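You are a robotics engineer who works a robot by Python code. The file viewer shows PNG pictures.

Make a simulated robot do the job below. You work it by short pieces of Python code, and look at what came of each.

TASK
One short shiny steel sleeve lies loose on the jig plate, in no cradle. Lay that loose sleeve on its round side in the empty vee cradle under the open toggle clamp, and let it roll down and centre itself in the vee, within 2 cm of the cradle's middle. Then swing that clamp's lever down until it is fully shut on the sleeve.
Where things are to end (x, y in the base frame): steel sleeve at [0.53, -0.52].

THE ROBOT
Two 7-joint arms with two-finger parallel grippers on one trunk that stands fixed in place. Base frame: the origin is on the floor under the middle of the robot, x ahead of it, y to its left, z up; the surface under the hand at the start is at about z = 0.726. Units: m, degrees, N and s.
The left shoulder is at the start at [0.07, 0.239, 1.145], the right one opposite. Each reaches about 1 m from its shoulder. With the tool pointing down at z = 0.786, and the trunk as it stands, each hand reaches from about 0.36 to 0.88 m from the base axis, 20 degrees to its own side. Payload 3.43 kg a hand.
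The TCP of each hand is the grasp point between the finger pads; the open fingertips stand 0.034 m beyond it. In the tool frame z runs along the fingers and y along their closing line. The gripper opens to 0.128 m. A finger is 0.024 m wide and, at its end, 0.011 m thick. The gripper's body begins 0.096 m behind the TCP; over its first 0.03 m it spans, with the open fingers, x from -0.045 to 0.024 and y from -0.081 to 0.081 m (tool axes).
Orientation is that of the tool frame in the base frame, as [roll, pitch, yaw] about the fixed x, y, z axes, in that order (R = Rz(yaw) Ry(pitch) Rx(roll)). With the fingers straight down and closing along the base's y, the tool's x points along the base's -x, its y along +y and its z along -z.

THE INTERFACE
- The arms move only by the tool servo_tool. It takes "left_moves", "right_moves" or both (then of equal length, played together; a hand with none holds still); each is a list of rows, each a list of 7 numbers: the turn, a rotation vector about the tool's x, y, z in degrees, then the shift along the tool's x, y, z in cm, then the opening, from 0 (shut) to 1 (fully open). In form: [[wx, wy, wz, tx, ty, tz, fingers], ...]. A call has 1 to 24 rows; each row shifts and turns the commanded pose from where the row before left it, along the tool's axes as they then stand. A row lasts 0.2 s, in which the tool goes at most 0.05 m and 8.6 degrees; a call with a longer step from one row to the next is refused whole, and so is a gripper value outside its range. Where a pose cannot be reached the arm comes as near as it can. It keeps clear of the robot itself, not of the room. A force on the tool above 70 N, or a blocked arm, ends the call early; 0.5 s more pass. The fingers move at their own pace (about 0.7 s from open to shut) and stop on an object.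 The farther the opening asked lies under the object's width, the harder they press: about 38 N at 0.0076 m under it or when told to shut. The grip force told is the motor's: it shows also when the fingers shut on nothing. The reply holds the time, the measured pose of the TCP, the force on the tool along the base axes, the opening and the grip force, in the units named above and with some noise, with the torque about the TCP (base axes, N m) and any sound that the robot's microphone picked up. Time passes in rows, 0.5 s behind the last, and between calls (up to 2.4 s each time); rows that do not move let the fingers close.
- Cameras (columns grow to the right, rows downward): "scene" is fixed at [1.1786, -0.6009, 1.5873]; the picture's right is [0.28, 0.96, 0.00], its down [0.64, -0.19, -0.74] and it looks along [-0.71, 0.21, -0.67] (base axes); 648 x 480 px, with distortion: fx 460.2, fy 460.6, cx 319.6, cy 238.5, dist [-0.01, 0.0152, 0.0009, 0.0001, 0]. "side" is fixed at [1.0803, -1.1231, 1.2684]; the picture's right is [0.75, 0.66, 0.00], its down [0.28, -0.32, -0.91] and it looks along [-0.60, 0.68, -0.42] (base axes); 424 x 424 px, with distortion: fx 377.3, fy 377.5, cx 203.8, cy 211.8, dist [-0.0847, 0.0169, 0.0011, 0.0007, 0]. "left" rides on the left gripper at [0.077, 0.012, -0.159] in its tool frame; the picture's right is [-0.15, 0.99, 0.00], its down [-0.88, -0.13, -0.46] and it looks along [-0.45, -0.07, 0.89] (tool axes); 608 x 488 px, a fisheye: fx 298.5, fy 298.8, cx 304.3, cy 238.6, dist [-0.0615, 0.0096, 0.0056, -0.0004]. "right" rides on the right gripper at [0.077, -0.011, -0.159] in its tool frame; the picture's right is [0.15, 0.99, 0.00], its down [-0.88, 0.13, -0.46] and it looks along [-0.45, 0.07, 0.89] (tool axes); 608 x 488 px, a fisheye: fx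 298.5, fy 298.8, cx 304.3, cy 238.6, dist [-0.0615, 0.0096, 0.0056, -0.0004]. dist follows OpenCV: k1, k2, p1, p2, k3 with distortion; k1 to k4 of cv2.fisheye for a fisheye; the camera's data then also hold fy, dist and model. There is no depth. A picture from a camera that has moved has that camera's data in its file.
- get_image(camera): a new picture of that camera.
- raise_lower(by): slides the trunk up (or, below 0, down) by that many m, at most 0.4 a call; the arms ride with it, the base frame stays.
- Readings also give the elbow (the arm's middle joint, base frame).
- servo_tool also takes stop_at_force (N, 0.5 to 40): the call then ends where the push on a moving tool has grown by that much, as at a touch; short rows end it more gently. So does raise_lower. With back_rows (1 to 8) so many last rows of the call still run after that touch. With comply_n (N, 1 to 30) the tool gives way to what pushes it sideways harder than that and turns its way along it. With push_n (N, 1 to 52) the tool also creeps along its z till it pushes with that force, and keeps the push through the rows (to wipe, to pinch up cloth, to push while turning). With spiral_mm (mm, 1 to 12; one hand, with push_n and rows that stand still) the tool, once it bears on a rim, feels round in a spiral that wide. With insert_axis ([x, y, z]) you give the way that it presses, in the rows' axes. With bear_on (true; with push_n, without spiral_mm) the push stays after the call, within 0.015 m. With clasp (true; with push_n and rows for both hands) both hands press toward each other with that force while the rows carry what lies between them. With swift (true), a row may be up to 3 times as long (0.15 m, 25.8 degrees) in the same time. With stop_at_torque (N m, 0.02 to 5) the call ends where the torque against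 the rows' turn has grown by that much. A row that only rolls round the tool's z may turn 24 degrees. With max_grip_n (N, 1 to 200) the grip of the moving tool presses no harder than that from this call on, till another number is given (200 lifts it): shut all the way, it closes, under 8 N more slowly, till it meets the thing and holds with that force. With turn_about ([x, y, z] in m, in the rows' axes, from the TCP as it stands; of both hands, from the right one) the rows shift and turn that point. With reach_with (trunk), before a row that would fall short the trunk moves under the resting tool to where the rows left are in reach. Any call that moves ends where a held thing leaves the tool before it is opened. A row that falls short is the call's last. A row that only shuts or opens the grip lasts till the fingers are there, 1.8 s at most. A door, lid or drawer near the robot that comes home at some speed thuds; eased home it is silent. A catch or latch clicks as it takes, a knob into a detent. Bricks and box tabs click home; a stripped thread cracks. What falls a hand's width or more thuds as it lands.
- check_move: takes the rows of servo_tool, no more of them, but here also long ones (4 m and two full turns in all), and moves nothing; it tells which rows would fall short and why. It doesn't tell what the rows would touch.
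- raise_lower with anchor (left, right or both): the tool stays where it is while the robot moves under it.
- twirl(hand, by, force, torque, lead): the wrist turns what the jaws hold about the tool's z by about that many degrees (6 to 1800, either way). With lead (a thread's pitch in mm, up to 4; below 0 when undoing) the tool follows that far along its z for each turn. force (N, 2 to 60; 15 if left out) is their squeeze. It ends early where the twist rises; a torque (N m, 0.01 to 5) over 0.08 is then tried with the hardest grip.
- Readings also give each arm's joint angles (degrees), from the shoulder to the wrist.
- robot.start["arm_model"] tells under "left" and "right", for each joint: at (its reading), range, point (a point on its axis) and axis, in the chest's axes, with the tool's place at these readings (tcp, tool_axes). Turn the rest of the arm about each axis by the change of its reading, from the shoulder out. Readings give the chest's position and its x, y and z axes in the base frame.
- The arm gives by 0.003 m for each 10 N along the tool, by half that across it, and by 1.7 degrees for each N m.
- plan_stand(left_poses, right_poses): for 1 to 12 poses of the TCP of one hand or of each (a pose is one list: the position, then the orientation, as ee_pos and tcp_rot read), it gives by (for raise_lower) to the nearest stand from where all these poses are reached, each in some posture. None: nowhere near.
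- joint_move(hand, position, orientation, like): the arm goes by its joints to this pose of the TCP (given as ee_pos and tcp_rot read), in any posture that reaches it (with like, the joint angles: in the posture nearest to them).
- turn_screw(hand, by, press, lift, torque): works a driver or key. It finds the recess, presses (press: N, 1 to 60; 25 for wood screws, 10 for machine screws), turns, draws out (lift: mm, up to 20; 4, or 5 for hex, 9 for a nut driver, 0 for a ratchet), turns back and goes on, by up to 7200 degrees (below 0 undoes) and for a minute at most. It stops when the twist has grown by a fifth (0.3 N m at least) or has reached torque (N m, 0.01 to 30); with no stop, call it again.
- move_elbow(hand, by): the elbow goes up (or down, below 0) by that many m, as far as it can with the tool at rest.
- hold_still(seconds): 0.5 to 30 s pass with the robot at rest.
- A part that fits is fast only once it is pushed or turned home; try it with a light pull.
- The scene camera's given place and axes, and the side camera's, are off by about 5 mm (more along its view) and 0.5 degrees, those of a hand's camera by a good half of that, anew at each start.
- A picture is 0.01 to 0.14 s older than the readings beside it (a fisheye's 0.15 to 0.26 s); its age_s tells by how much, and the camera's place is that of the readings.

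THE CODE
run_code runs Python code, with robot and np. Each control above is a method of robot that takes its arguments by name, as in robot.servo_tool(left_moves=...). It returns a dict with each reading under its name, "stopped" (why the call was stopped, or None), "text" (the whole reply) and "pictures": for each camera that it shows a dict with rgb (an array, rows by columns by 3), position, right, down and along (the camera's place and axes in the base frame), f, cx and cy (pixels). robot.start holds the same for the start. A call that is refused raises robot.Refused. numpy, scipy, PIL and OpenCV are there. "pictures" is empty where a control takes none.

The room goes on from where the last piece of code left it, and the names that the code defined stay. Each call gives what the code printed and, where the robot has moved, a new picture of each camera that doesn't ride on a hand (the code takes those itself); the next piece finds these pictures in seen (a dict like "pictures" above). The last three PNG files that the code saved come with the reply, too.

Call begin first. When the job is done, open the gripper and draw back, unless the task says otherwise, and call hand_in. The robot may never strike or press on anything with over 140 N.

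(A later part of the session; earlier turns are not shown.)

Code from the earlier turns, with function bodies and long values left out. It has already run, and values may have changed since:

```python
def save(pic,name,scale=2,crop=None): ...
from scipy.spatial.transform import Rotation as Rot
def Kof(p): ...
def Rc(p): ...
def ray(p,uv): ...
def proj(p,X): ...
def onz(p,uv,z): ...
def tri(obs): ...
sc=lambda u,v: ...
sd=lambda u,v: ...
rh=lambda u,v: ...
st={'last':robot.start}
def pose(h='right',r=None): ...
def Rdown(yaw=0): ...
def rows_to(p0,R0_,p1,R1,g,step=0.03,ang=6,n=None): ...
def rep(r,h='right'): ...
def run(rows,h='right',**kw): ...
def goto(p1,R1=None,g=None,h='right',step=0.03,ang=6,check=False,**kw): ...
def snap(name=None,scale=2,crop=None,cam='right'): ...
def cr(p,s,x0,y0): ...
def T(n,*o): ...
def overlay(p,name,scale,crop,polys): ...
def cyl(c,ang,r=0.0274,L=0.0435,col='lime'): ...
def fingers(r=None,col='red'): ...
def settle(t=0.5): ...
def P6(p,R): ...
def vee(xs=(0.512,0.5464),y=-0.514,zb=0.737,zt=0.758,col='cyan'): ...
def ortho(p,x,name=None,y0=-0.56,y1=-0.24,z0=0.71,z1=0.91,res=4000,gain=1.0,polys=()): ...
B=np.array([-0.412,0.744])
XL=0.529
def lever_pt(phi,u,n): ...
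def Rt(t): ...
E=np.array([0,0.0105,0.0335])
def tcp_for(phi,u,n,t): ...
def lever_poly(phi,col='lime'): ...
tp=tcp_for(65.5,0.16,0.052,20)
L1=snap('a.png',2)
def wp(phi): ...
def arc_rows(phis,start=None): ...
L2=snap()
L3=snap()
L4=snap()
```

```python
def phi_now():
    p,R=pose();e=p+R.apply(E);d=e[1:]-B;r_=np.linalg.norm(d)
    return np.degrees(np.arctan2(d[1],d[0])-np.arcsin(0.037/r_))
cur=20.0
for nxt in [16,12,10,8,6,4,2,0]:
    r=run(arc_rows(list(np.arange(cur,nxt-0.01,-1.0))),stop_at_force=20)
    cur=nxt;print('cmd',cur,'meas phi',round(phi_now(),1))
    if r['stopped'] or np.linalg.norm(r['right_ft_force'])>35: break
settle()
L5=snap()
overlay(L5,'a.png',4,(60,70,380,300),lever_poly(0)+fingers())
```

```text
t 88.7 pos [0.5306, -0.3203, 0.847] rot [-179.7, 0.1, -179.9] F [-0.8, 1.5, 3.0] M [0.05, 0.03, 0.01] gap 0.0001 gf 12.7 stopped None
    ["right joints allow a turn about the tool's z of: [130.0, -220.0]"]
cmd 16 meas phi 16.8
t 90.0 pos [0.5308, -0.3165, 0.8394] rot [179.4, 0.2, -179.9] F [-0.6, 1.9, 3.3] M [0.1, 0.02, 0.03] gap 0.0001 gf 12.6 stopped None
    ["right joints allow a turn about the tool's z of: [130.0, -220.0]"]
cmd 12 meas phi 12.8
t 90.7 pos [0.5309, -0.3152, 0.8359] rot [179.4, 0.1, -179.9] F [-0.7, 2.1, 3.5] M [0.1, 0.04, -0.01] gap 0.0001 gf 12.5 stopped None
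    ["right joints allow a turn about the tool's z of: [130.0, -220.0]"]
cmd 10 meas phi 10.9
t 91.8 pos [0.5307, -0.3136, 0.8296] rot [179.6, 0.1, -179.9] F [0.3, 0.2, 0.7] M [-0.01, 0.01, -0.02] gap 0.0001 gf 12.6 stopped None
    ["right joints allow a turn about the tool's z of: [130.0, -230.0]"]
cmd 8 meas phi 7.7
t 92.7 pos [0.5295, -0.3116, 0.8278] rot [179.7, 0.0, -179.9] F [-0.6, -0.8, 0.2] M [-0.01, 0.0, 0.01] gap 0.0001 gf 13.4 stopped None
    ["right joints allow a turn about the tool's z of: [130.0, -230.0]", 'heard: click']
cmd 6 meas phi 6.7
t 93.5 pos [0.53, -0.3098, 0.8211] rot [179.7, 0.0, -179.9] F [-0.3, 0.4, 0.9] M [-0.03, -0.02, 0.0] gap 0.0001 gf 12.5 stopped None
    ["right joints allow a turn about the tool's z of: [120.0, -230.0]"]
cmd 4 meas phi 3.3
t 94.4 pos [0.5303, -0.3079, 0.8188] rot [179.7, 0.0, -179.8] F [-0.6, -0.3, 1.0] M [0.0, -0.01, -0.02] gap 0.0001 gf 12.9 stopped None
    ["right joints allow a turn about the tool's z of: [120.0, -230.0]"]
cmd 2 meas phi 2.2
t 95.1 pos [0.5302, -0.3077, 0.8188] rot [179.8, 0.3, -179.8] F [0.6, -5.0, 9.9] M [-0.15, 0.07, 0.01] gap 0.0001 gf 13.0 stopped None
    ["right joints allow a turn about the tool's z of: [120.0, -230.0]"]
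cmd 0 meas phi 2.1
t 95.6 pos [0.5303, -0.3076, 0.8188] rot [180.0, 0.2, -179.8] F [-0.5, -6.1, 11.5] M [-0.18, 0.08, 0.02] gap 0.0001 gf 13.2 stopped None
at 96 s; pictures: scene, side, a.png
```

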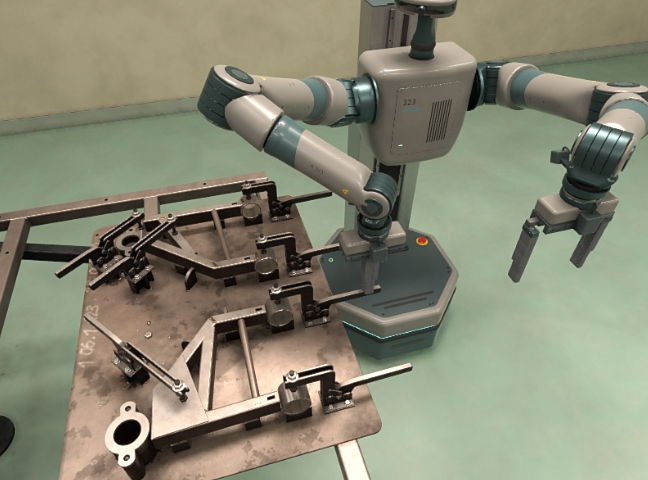

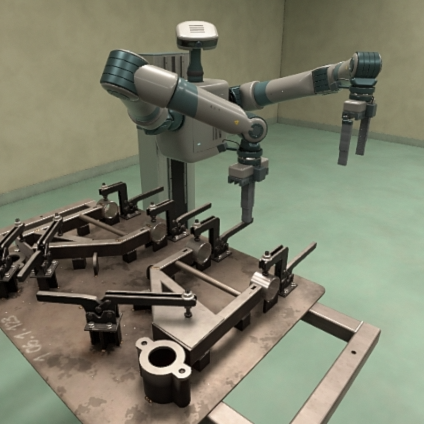

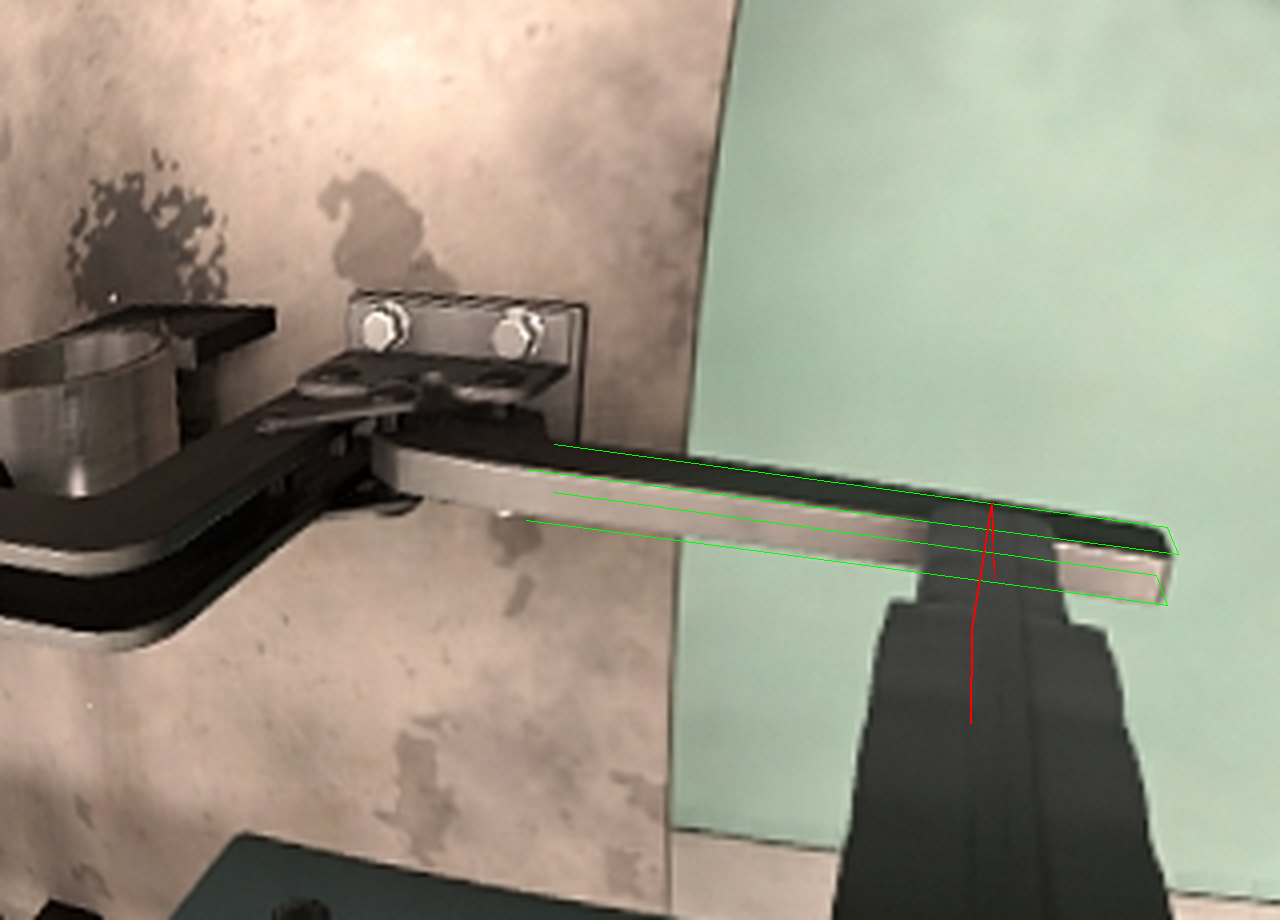

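```python
run([[0,0,0,0,-0.1,-0.3,0]]*2+[[0,0,0,0,0,-1.0,0]]*4)
goto([0.47,-0.40,0.96],Rdown(0),g=1.0,step=0.025)
settle()
F1=snap('a.png',2)
goto([0.66,-0.40,0.96],Rdown(0),g=1.0,step=0.025)
settle()
F2=snap('b.png',2)
```

```text
t 97.3 pos [0.5305, -0.3092, 0.8613] rot [179.6, 0.0, -180.0] F [-0.5, -0.3, 0.7] M [0.0, 0.02, 0.01] gap 0.0001 gf 12.9 stopped None
    ["right joints allow a turn about the tool's z of: [130.0, -230.0]"]
t 99.1 pos [0.4704, -0.3989, 0.9591] rot [180.0, 0.2, -179.9] F [-0.8, -0.6, 0.5] M [0.02, 0.02, 0.02] gap 0.1281 gf 0.1 stopped None
    ["right joints allow a turn about the tool's z of: [150.0, -220.0]"]
t 99.6 pos [0.4702, -0.399, 0.9589] rot [-179.9, 0.1, -179.9] F [1.2, 0.1, 0.2] M [0.0, -0.01, 0.0] gap 0.1281 gf 0.1 stopped None
t 101.8 pos [0.6595, -0.4004, 0.9626] rot [-179.9, -0.1, -179.9] F [1.3, 0.2, 0.6] M [-0.03, 0.0, 0.03] gap 0.1281 gf 0.1 stopped None
    ["right joints allow a turn about the tool's z of: [150.0, -200.0]"]
t 102.3 pos [0.6596, -0.4004, 0.9624] rot [-179.8, 0.0, -179.9] F [-0.2, -0.3, -0.1] M [0.02, 0.01, 0.02] gap 0.1281 gf 0.0 stopped None
at 102 s; pictures: scene, side, a.png, b.png
```

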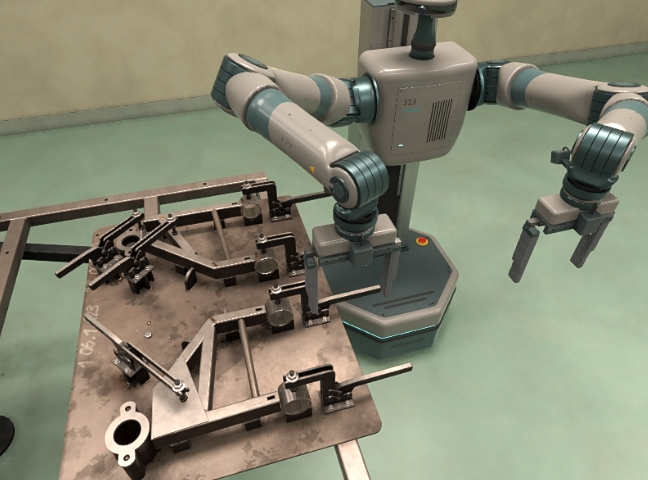

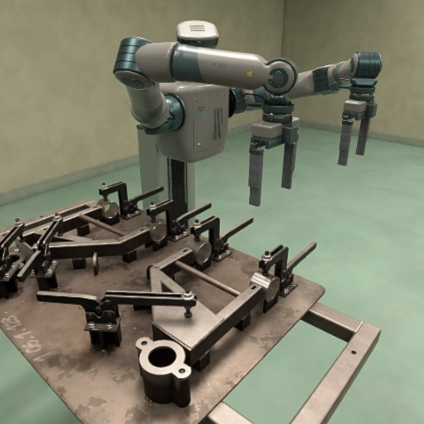

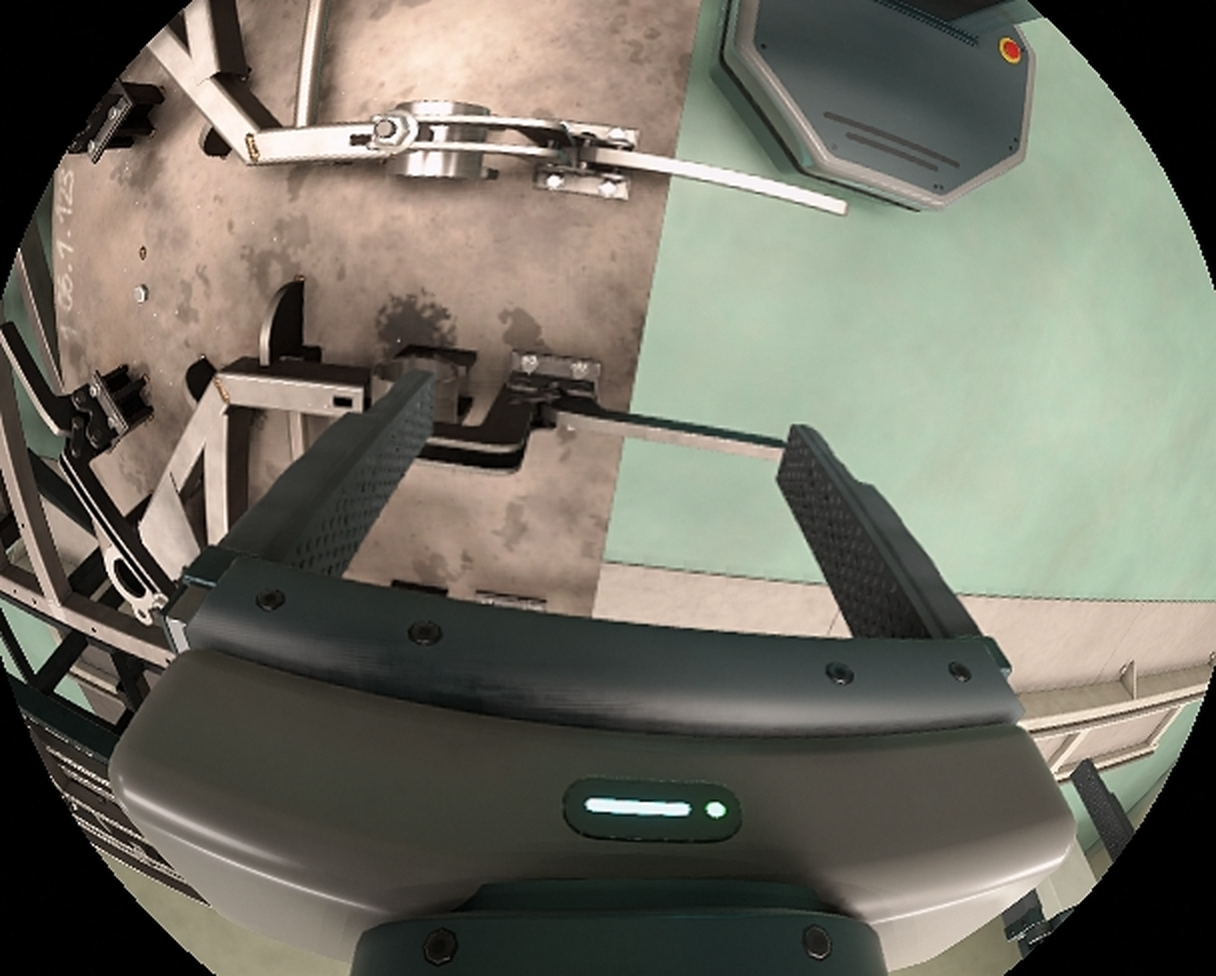

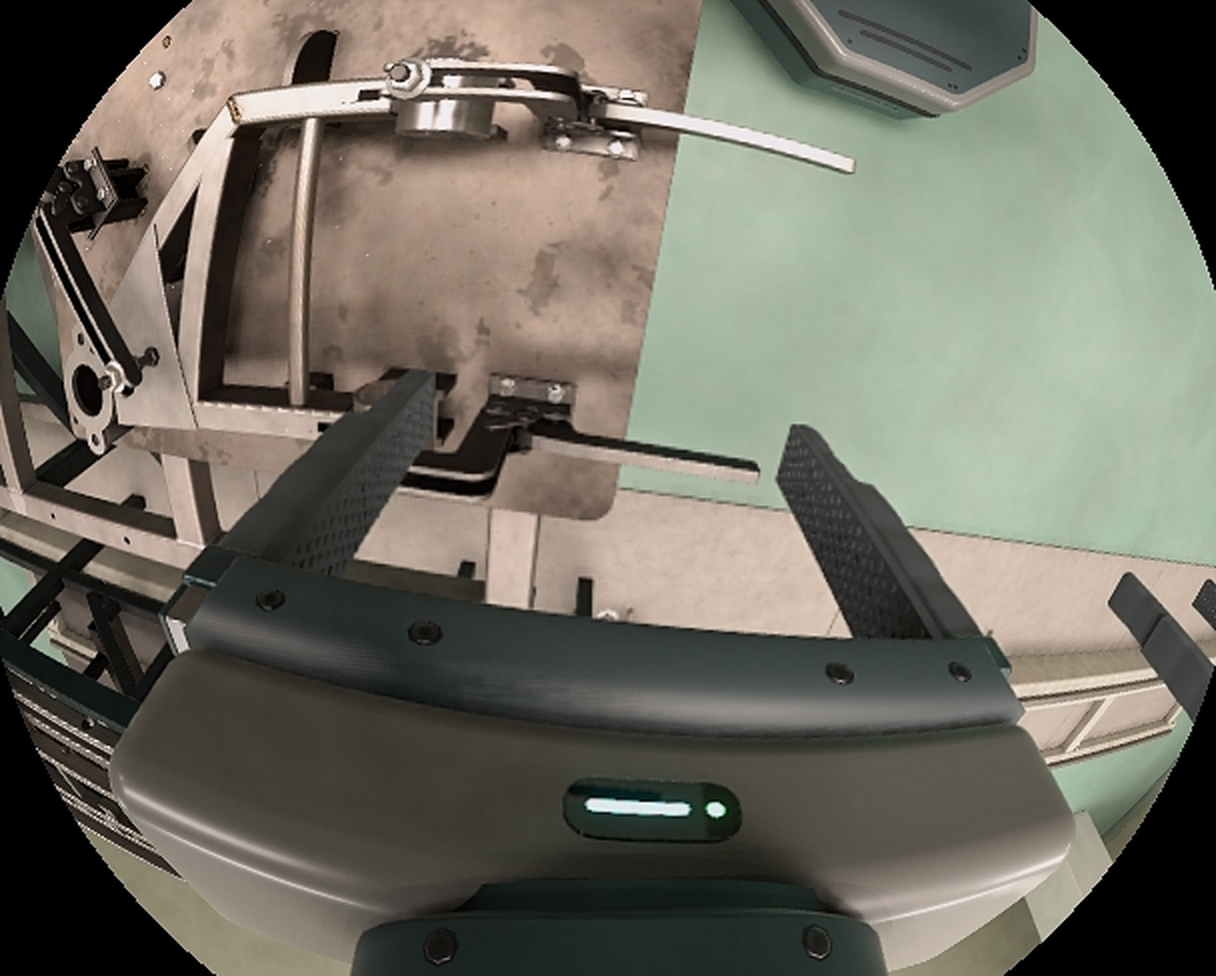

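```python
goto([0.70,-0.46,0.96],Rdown(0)*Rot.from_euler('y',10,degrees=True),g=1.0)
settle()
F3=snap()
goto([0.52,-0.66,1.05],Rdown(0),g=1.0)
settle(2.0)
Fs=snap(cam='scene');Fd=snap(cam='side')
save(Fs,'a.png',6,(230,220,430,420))
save(Fd,'b.png',7,(140,185,330,325))
a=ortho(F3,0.538,gain=1.6,y0=-0.58,y1=-0.26); a.save('c.png')
```

```text
t 103.6 pos [0.6995, -0.4595, 0.9604] rot [179.6, -9.8, -179.8] F [-0.7, -0.2, 0.8] M [0.03, -0.01, 0.0] gap 0.1281 gf 0.0 stopped None
    ["right joints allow a turn about the tool's z of: [160.0, -180.0]"]
t 104.1 pos [0.7, -0.4594, 0.9601] rot [179.7, -9.8, -179.8] F [-0.5, -0.1, -0.6] M [0.01, 0.04, 0.0] gap 0.1281 gf 0.0 stopped None
t 106.7 pos [0.5195, -0.6589, 1.0492] rot [-179.8, -0.1, 180.0] F [-0.2, 0.5, 0.3] M [0.05, 0.01, -0.02] gap 0.1281 gf 0.1 stopped None
    ["right joints allow a turn about the tool's z of: [180.0, -170.0]"]
t 108.7 pos [0.5196, -0.6594, 1.0495] rot [-179.7, -0.1, 179.9] F [-0.1, -0.4, 0.1] M [0.01, -0.01, -0.01] gap 0.1281 gf 0.1 stopped None
at 109 s; pictures: scene, side, a.png, b.png, c.png
```

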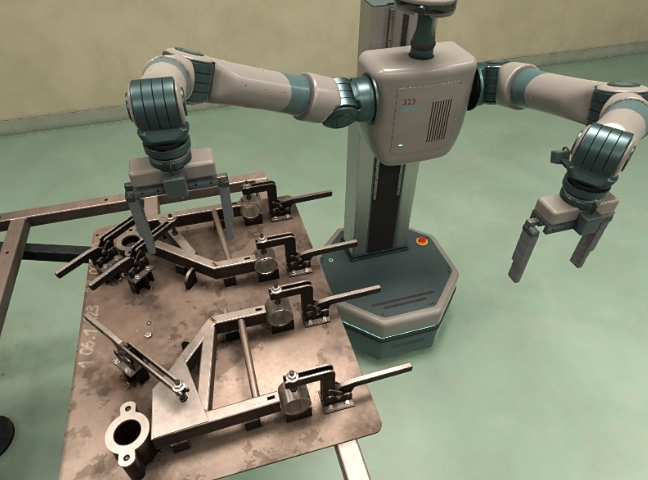

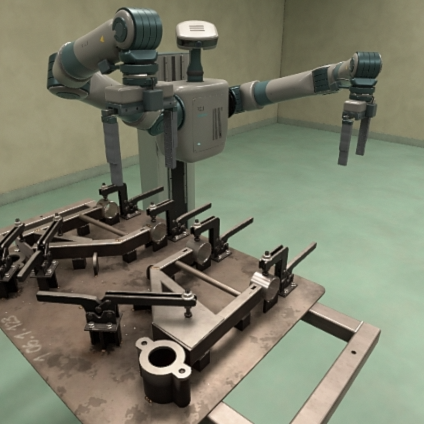

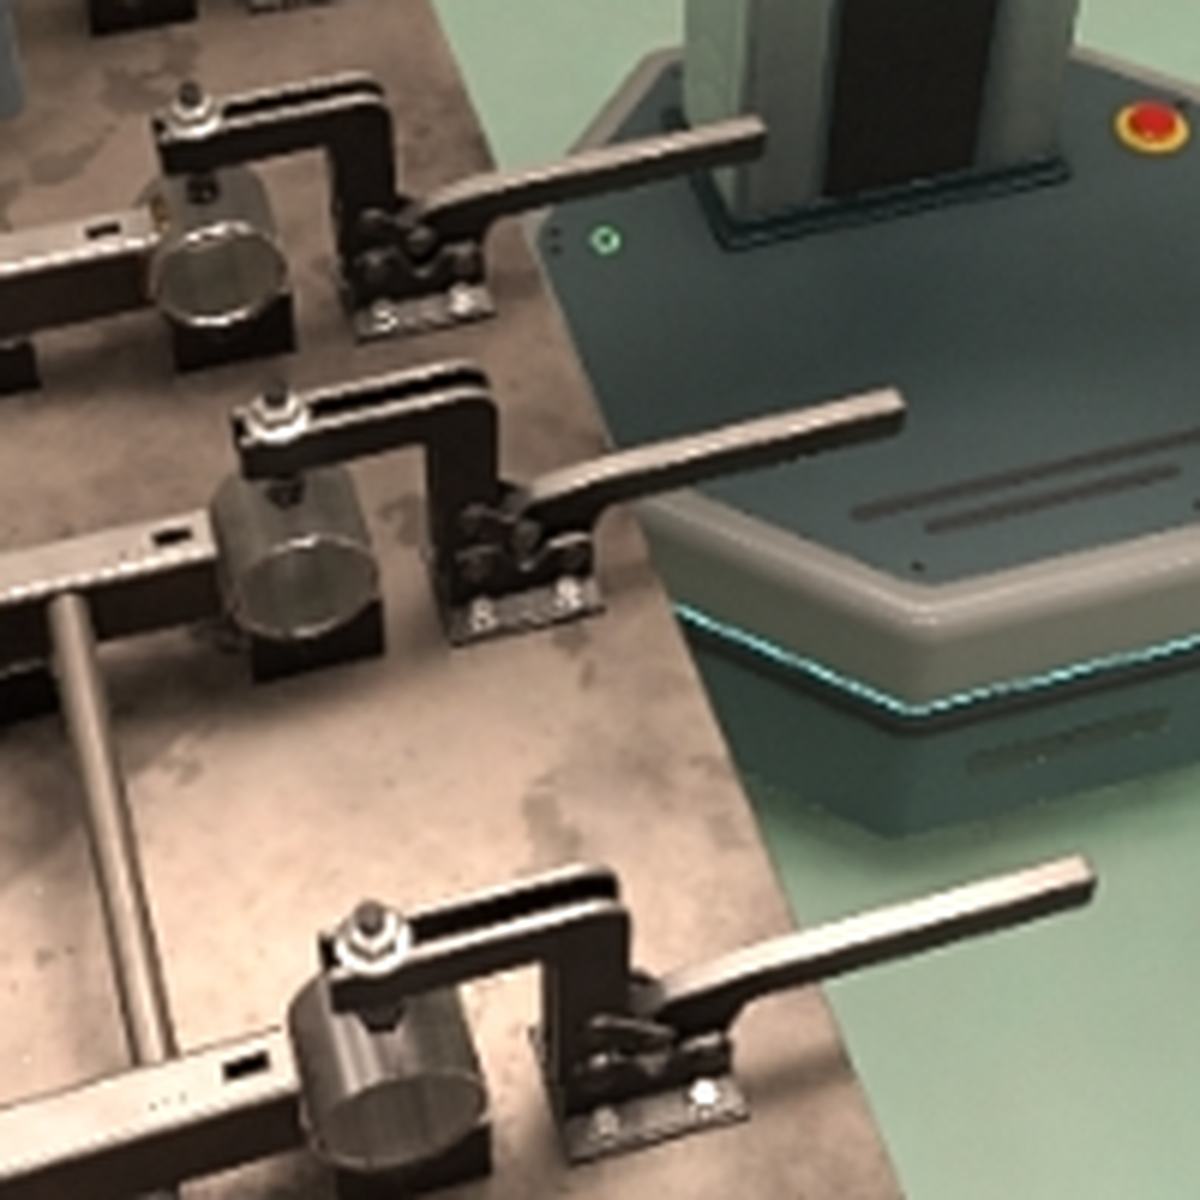

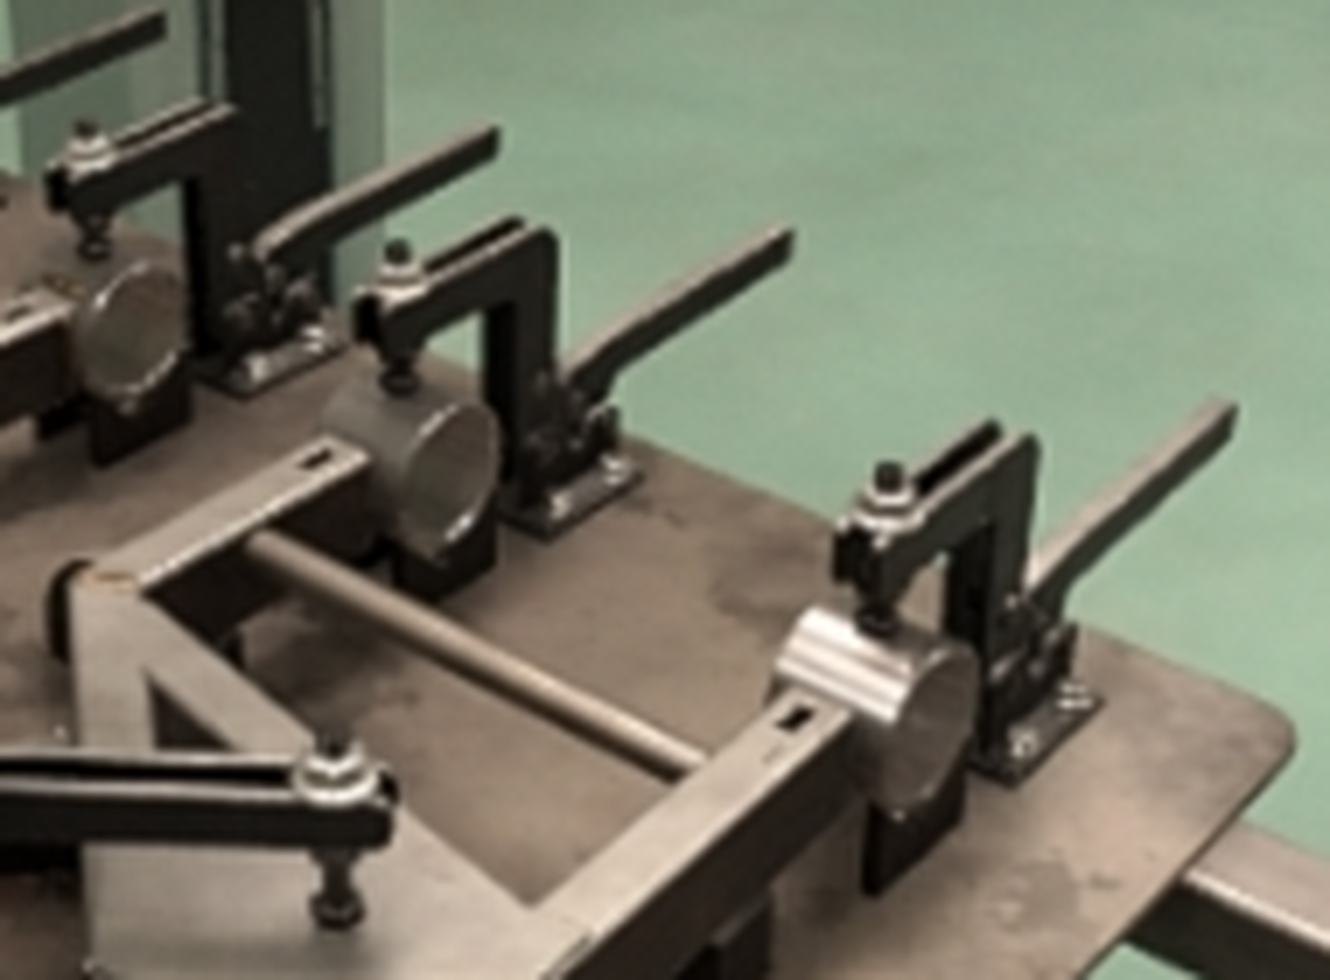

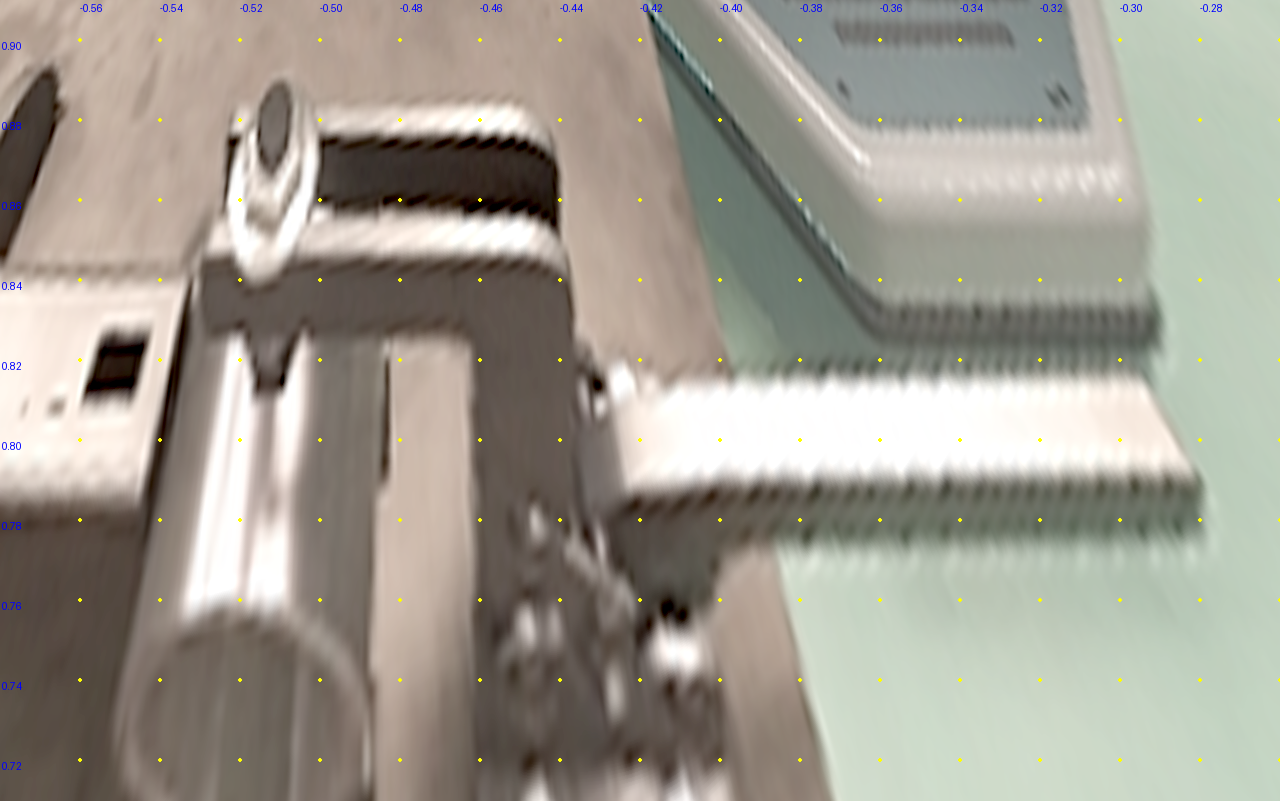

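```python
fs=cr(Fs,6,230,220);fd=cr(Fd,7,140,185)
T('tip neighbour A',fs(760,124),fd(494,130))
T('tip ours       ',fs(898,397),fd(787,233))
T('tip neighbour B',fs(1086,867),fd(1229,403))
T('spindle A',fs(190,92),fd(86,126))
T('spindle ours',fs(276,392),fd(398,246))
T('spindle B',fs(369,910),fd(888,468))
T('sleeve face A',fs(219,272),fd(130,327))
T('sleeve face ours',fs(302,587),fd(452,472))
T('sleeve face B',fs(397,1115),fd(938,728))
overlay(F3,'a.png',6,(220,0,420,120),cyl([0.529,-0.516,0.777],0))
```

```text
tip neighbour A [ 0.3507 -0.2617  0.7766] [[-0.1, -0.1], [0.1, 0.1]]
tip ours        [ 0.5165 -0.263   0.7768] [[-0.0, -0.0], [0.0, 0.0]]
tip neighbour B [ 0.7324 -0.2819  0.7807] [[-0.2, -0.6], [0.4, 0.3]]
spindle A [ 0.3511 -0.5072  0.8578] [[-0.3, -0.6], [0.4, 0.4]]
spindle ours [ 0.5176 -0.5082  0.8593] [[-0.5, -1.0], [0.7, 0.7]]
spindle B [ 0.7304 -0.5249  0.8609] [[-0.3, -0.8], [0.5, 0.5]]
sleeve face A [ 0.3697 -0.5061  0.7748] [[-0.4, -0.8], [0.6, 0.6]]
sleeve face ours [ 0.5422 -0.5085  0.7779] [[-0.2, -0.5], [0.4, 0.4]]
sleeve face B [ 0.7542 -0.5246  0.7783] [[0.0, 0.1], [-0.0, -0.0]]
at 109 s; pictures: a.png
```

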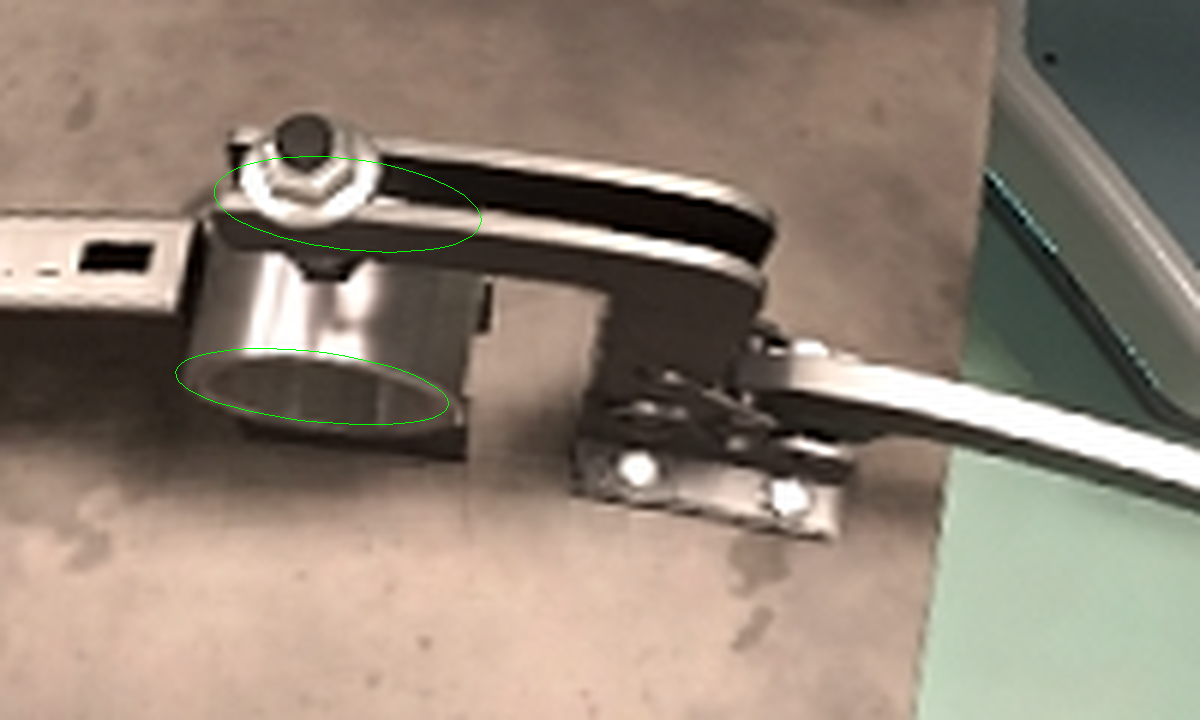

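Request:
hand_in()

```text
Handed in.
```

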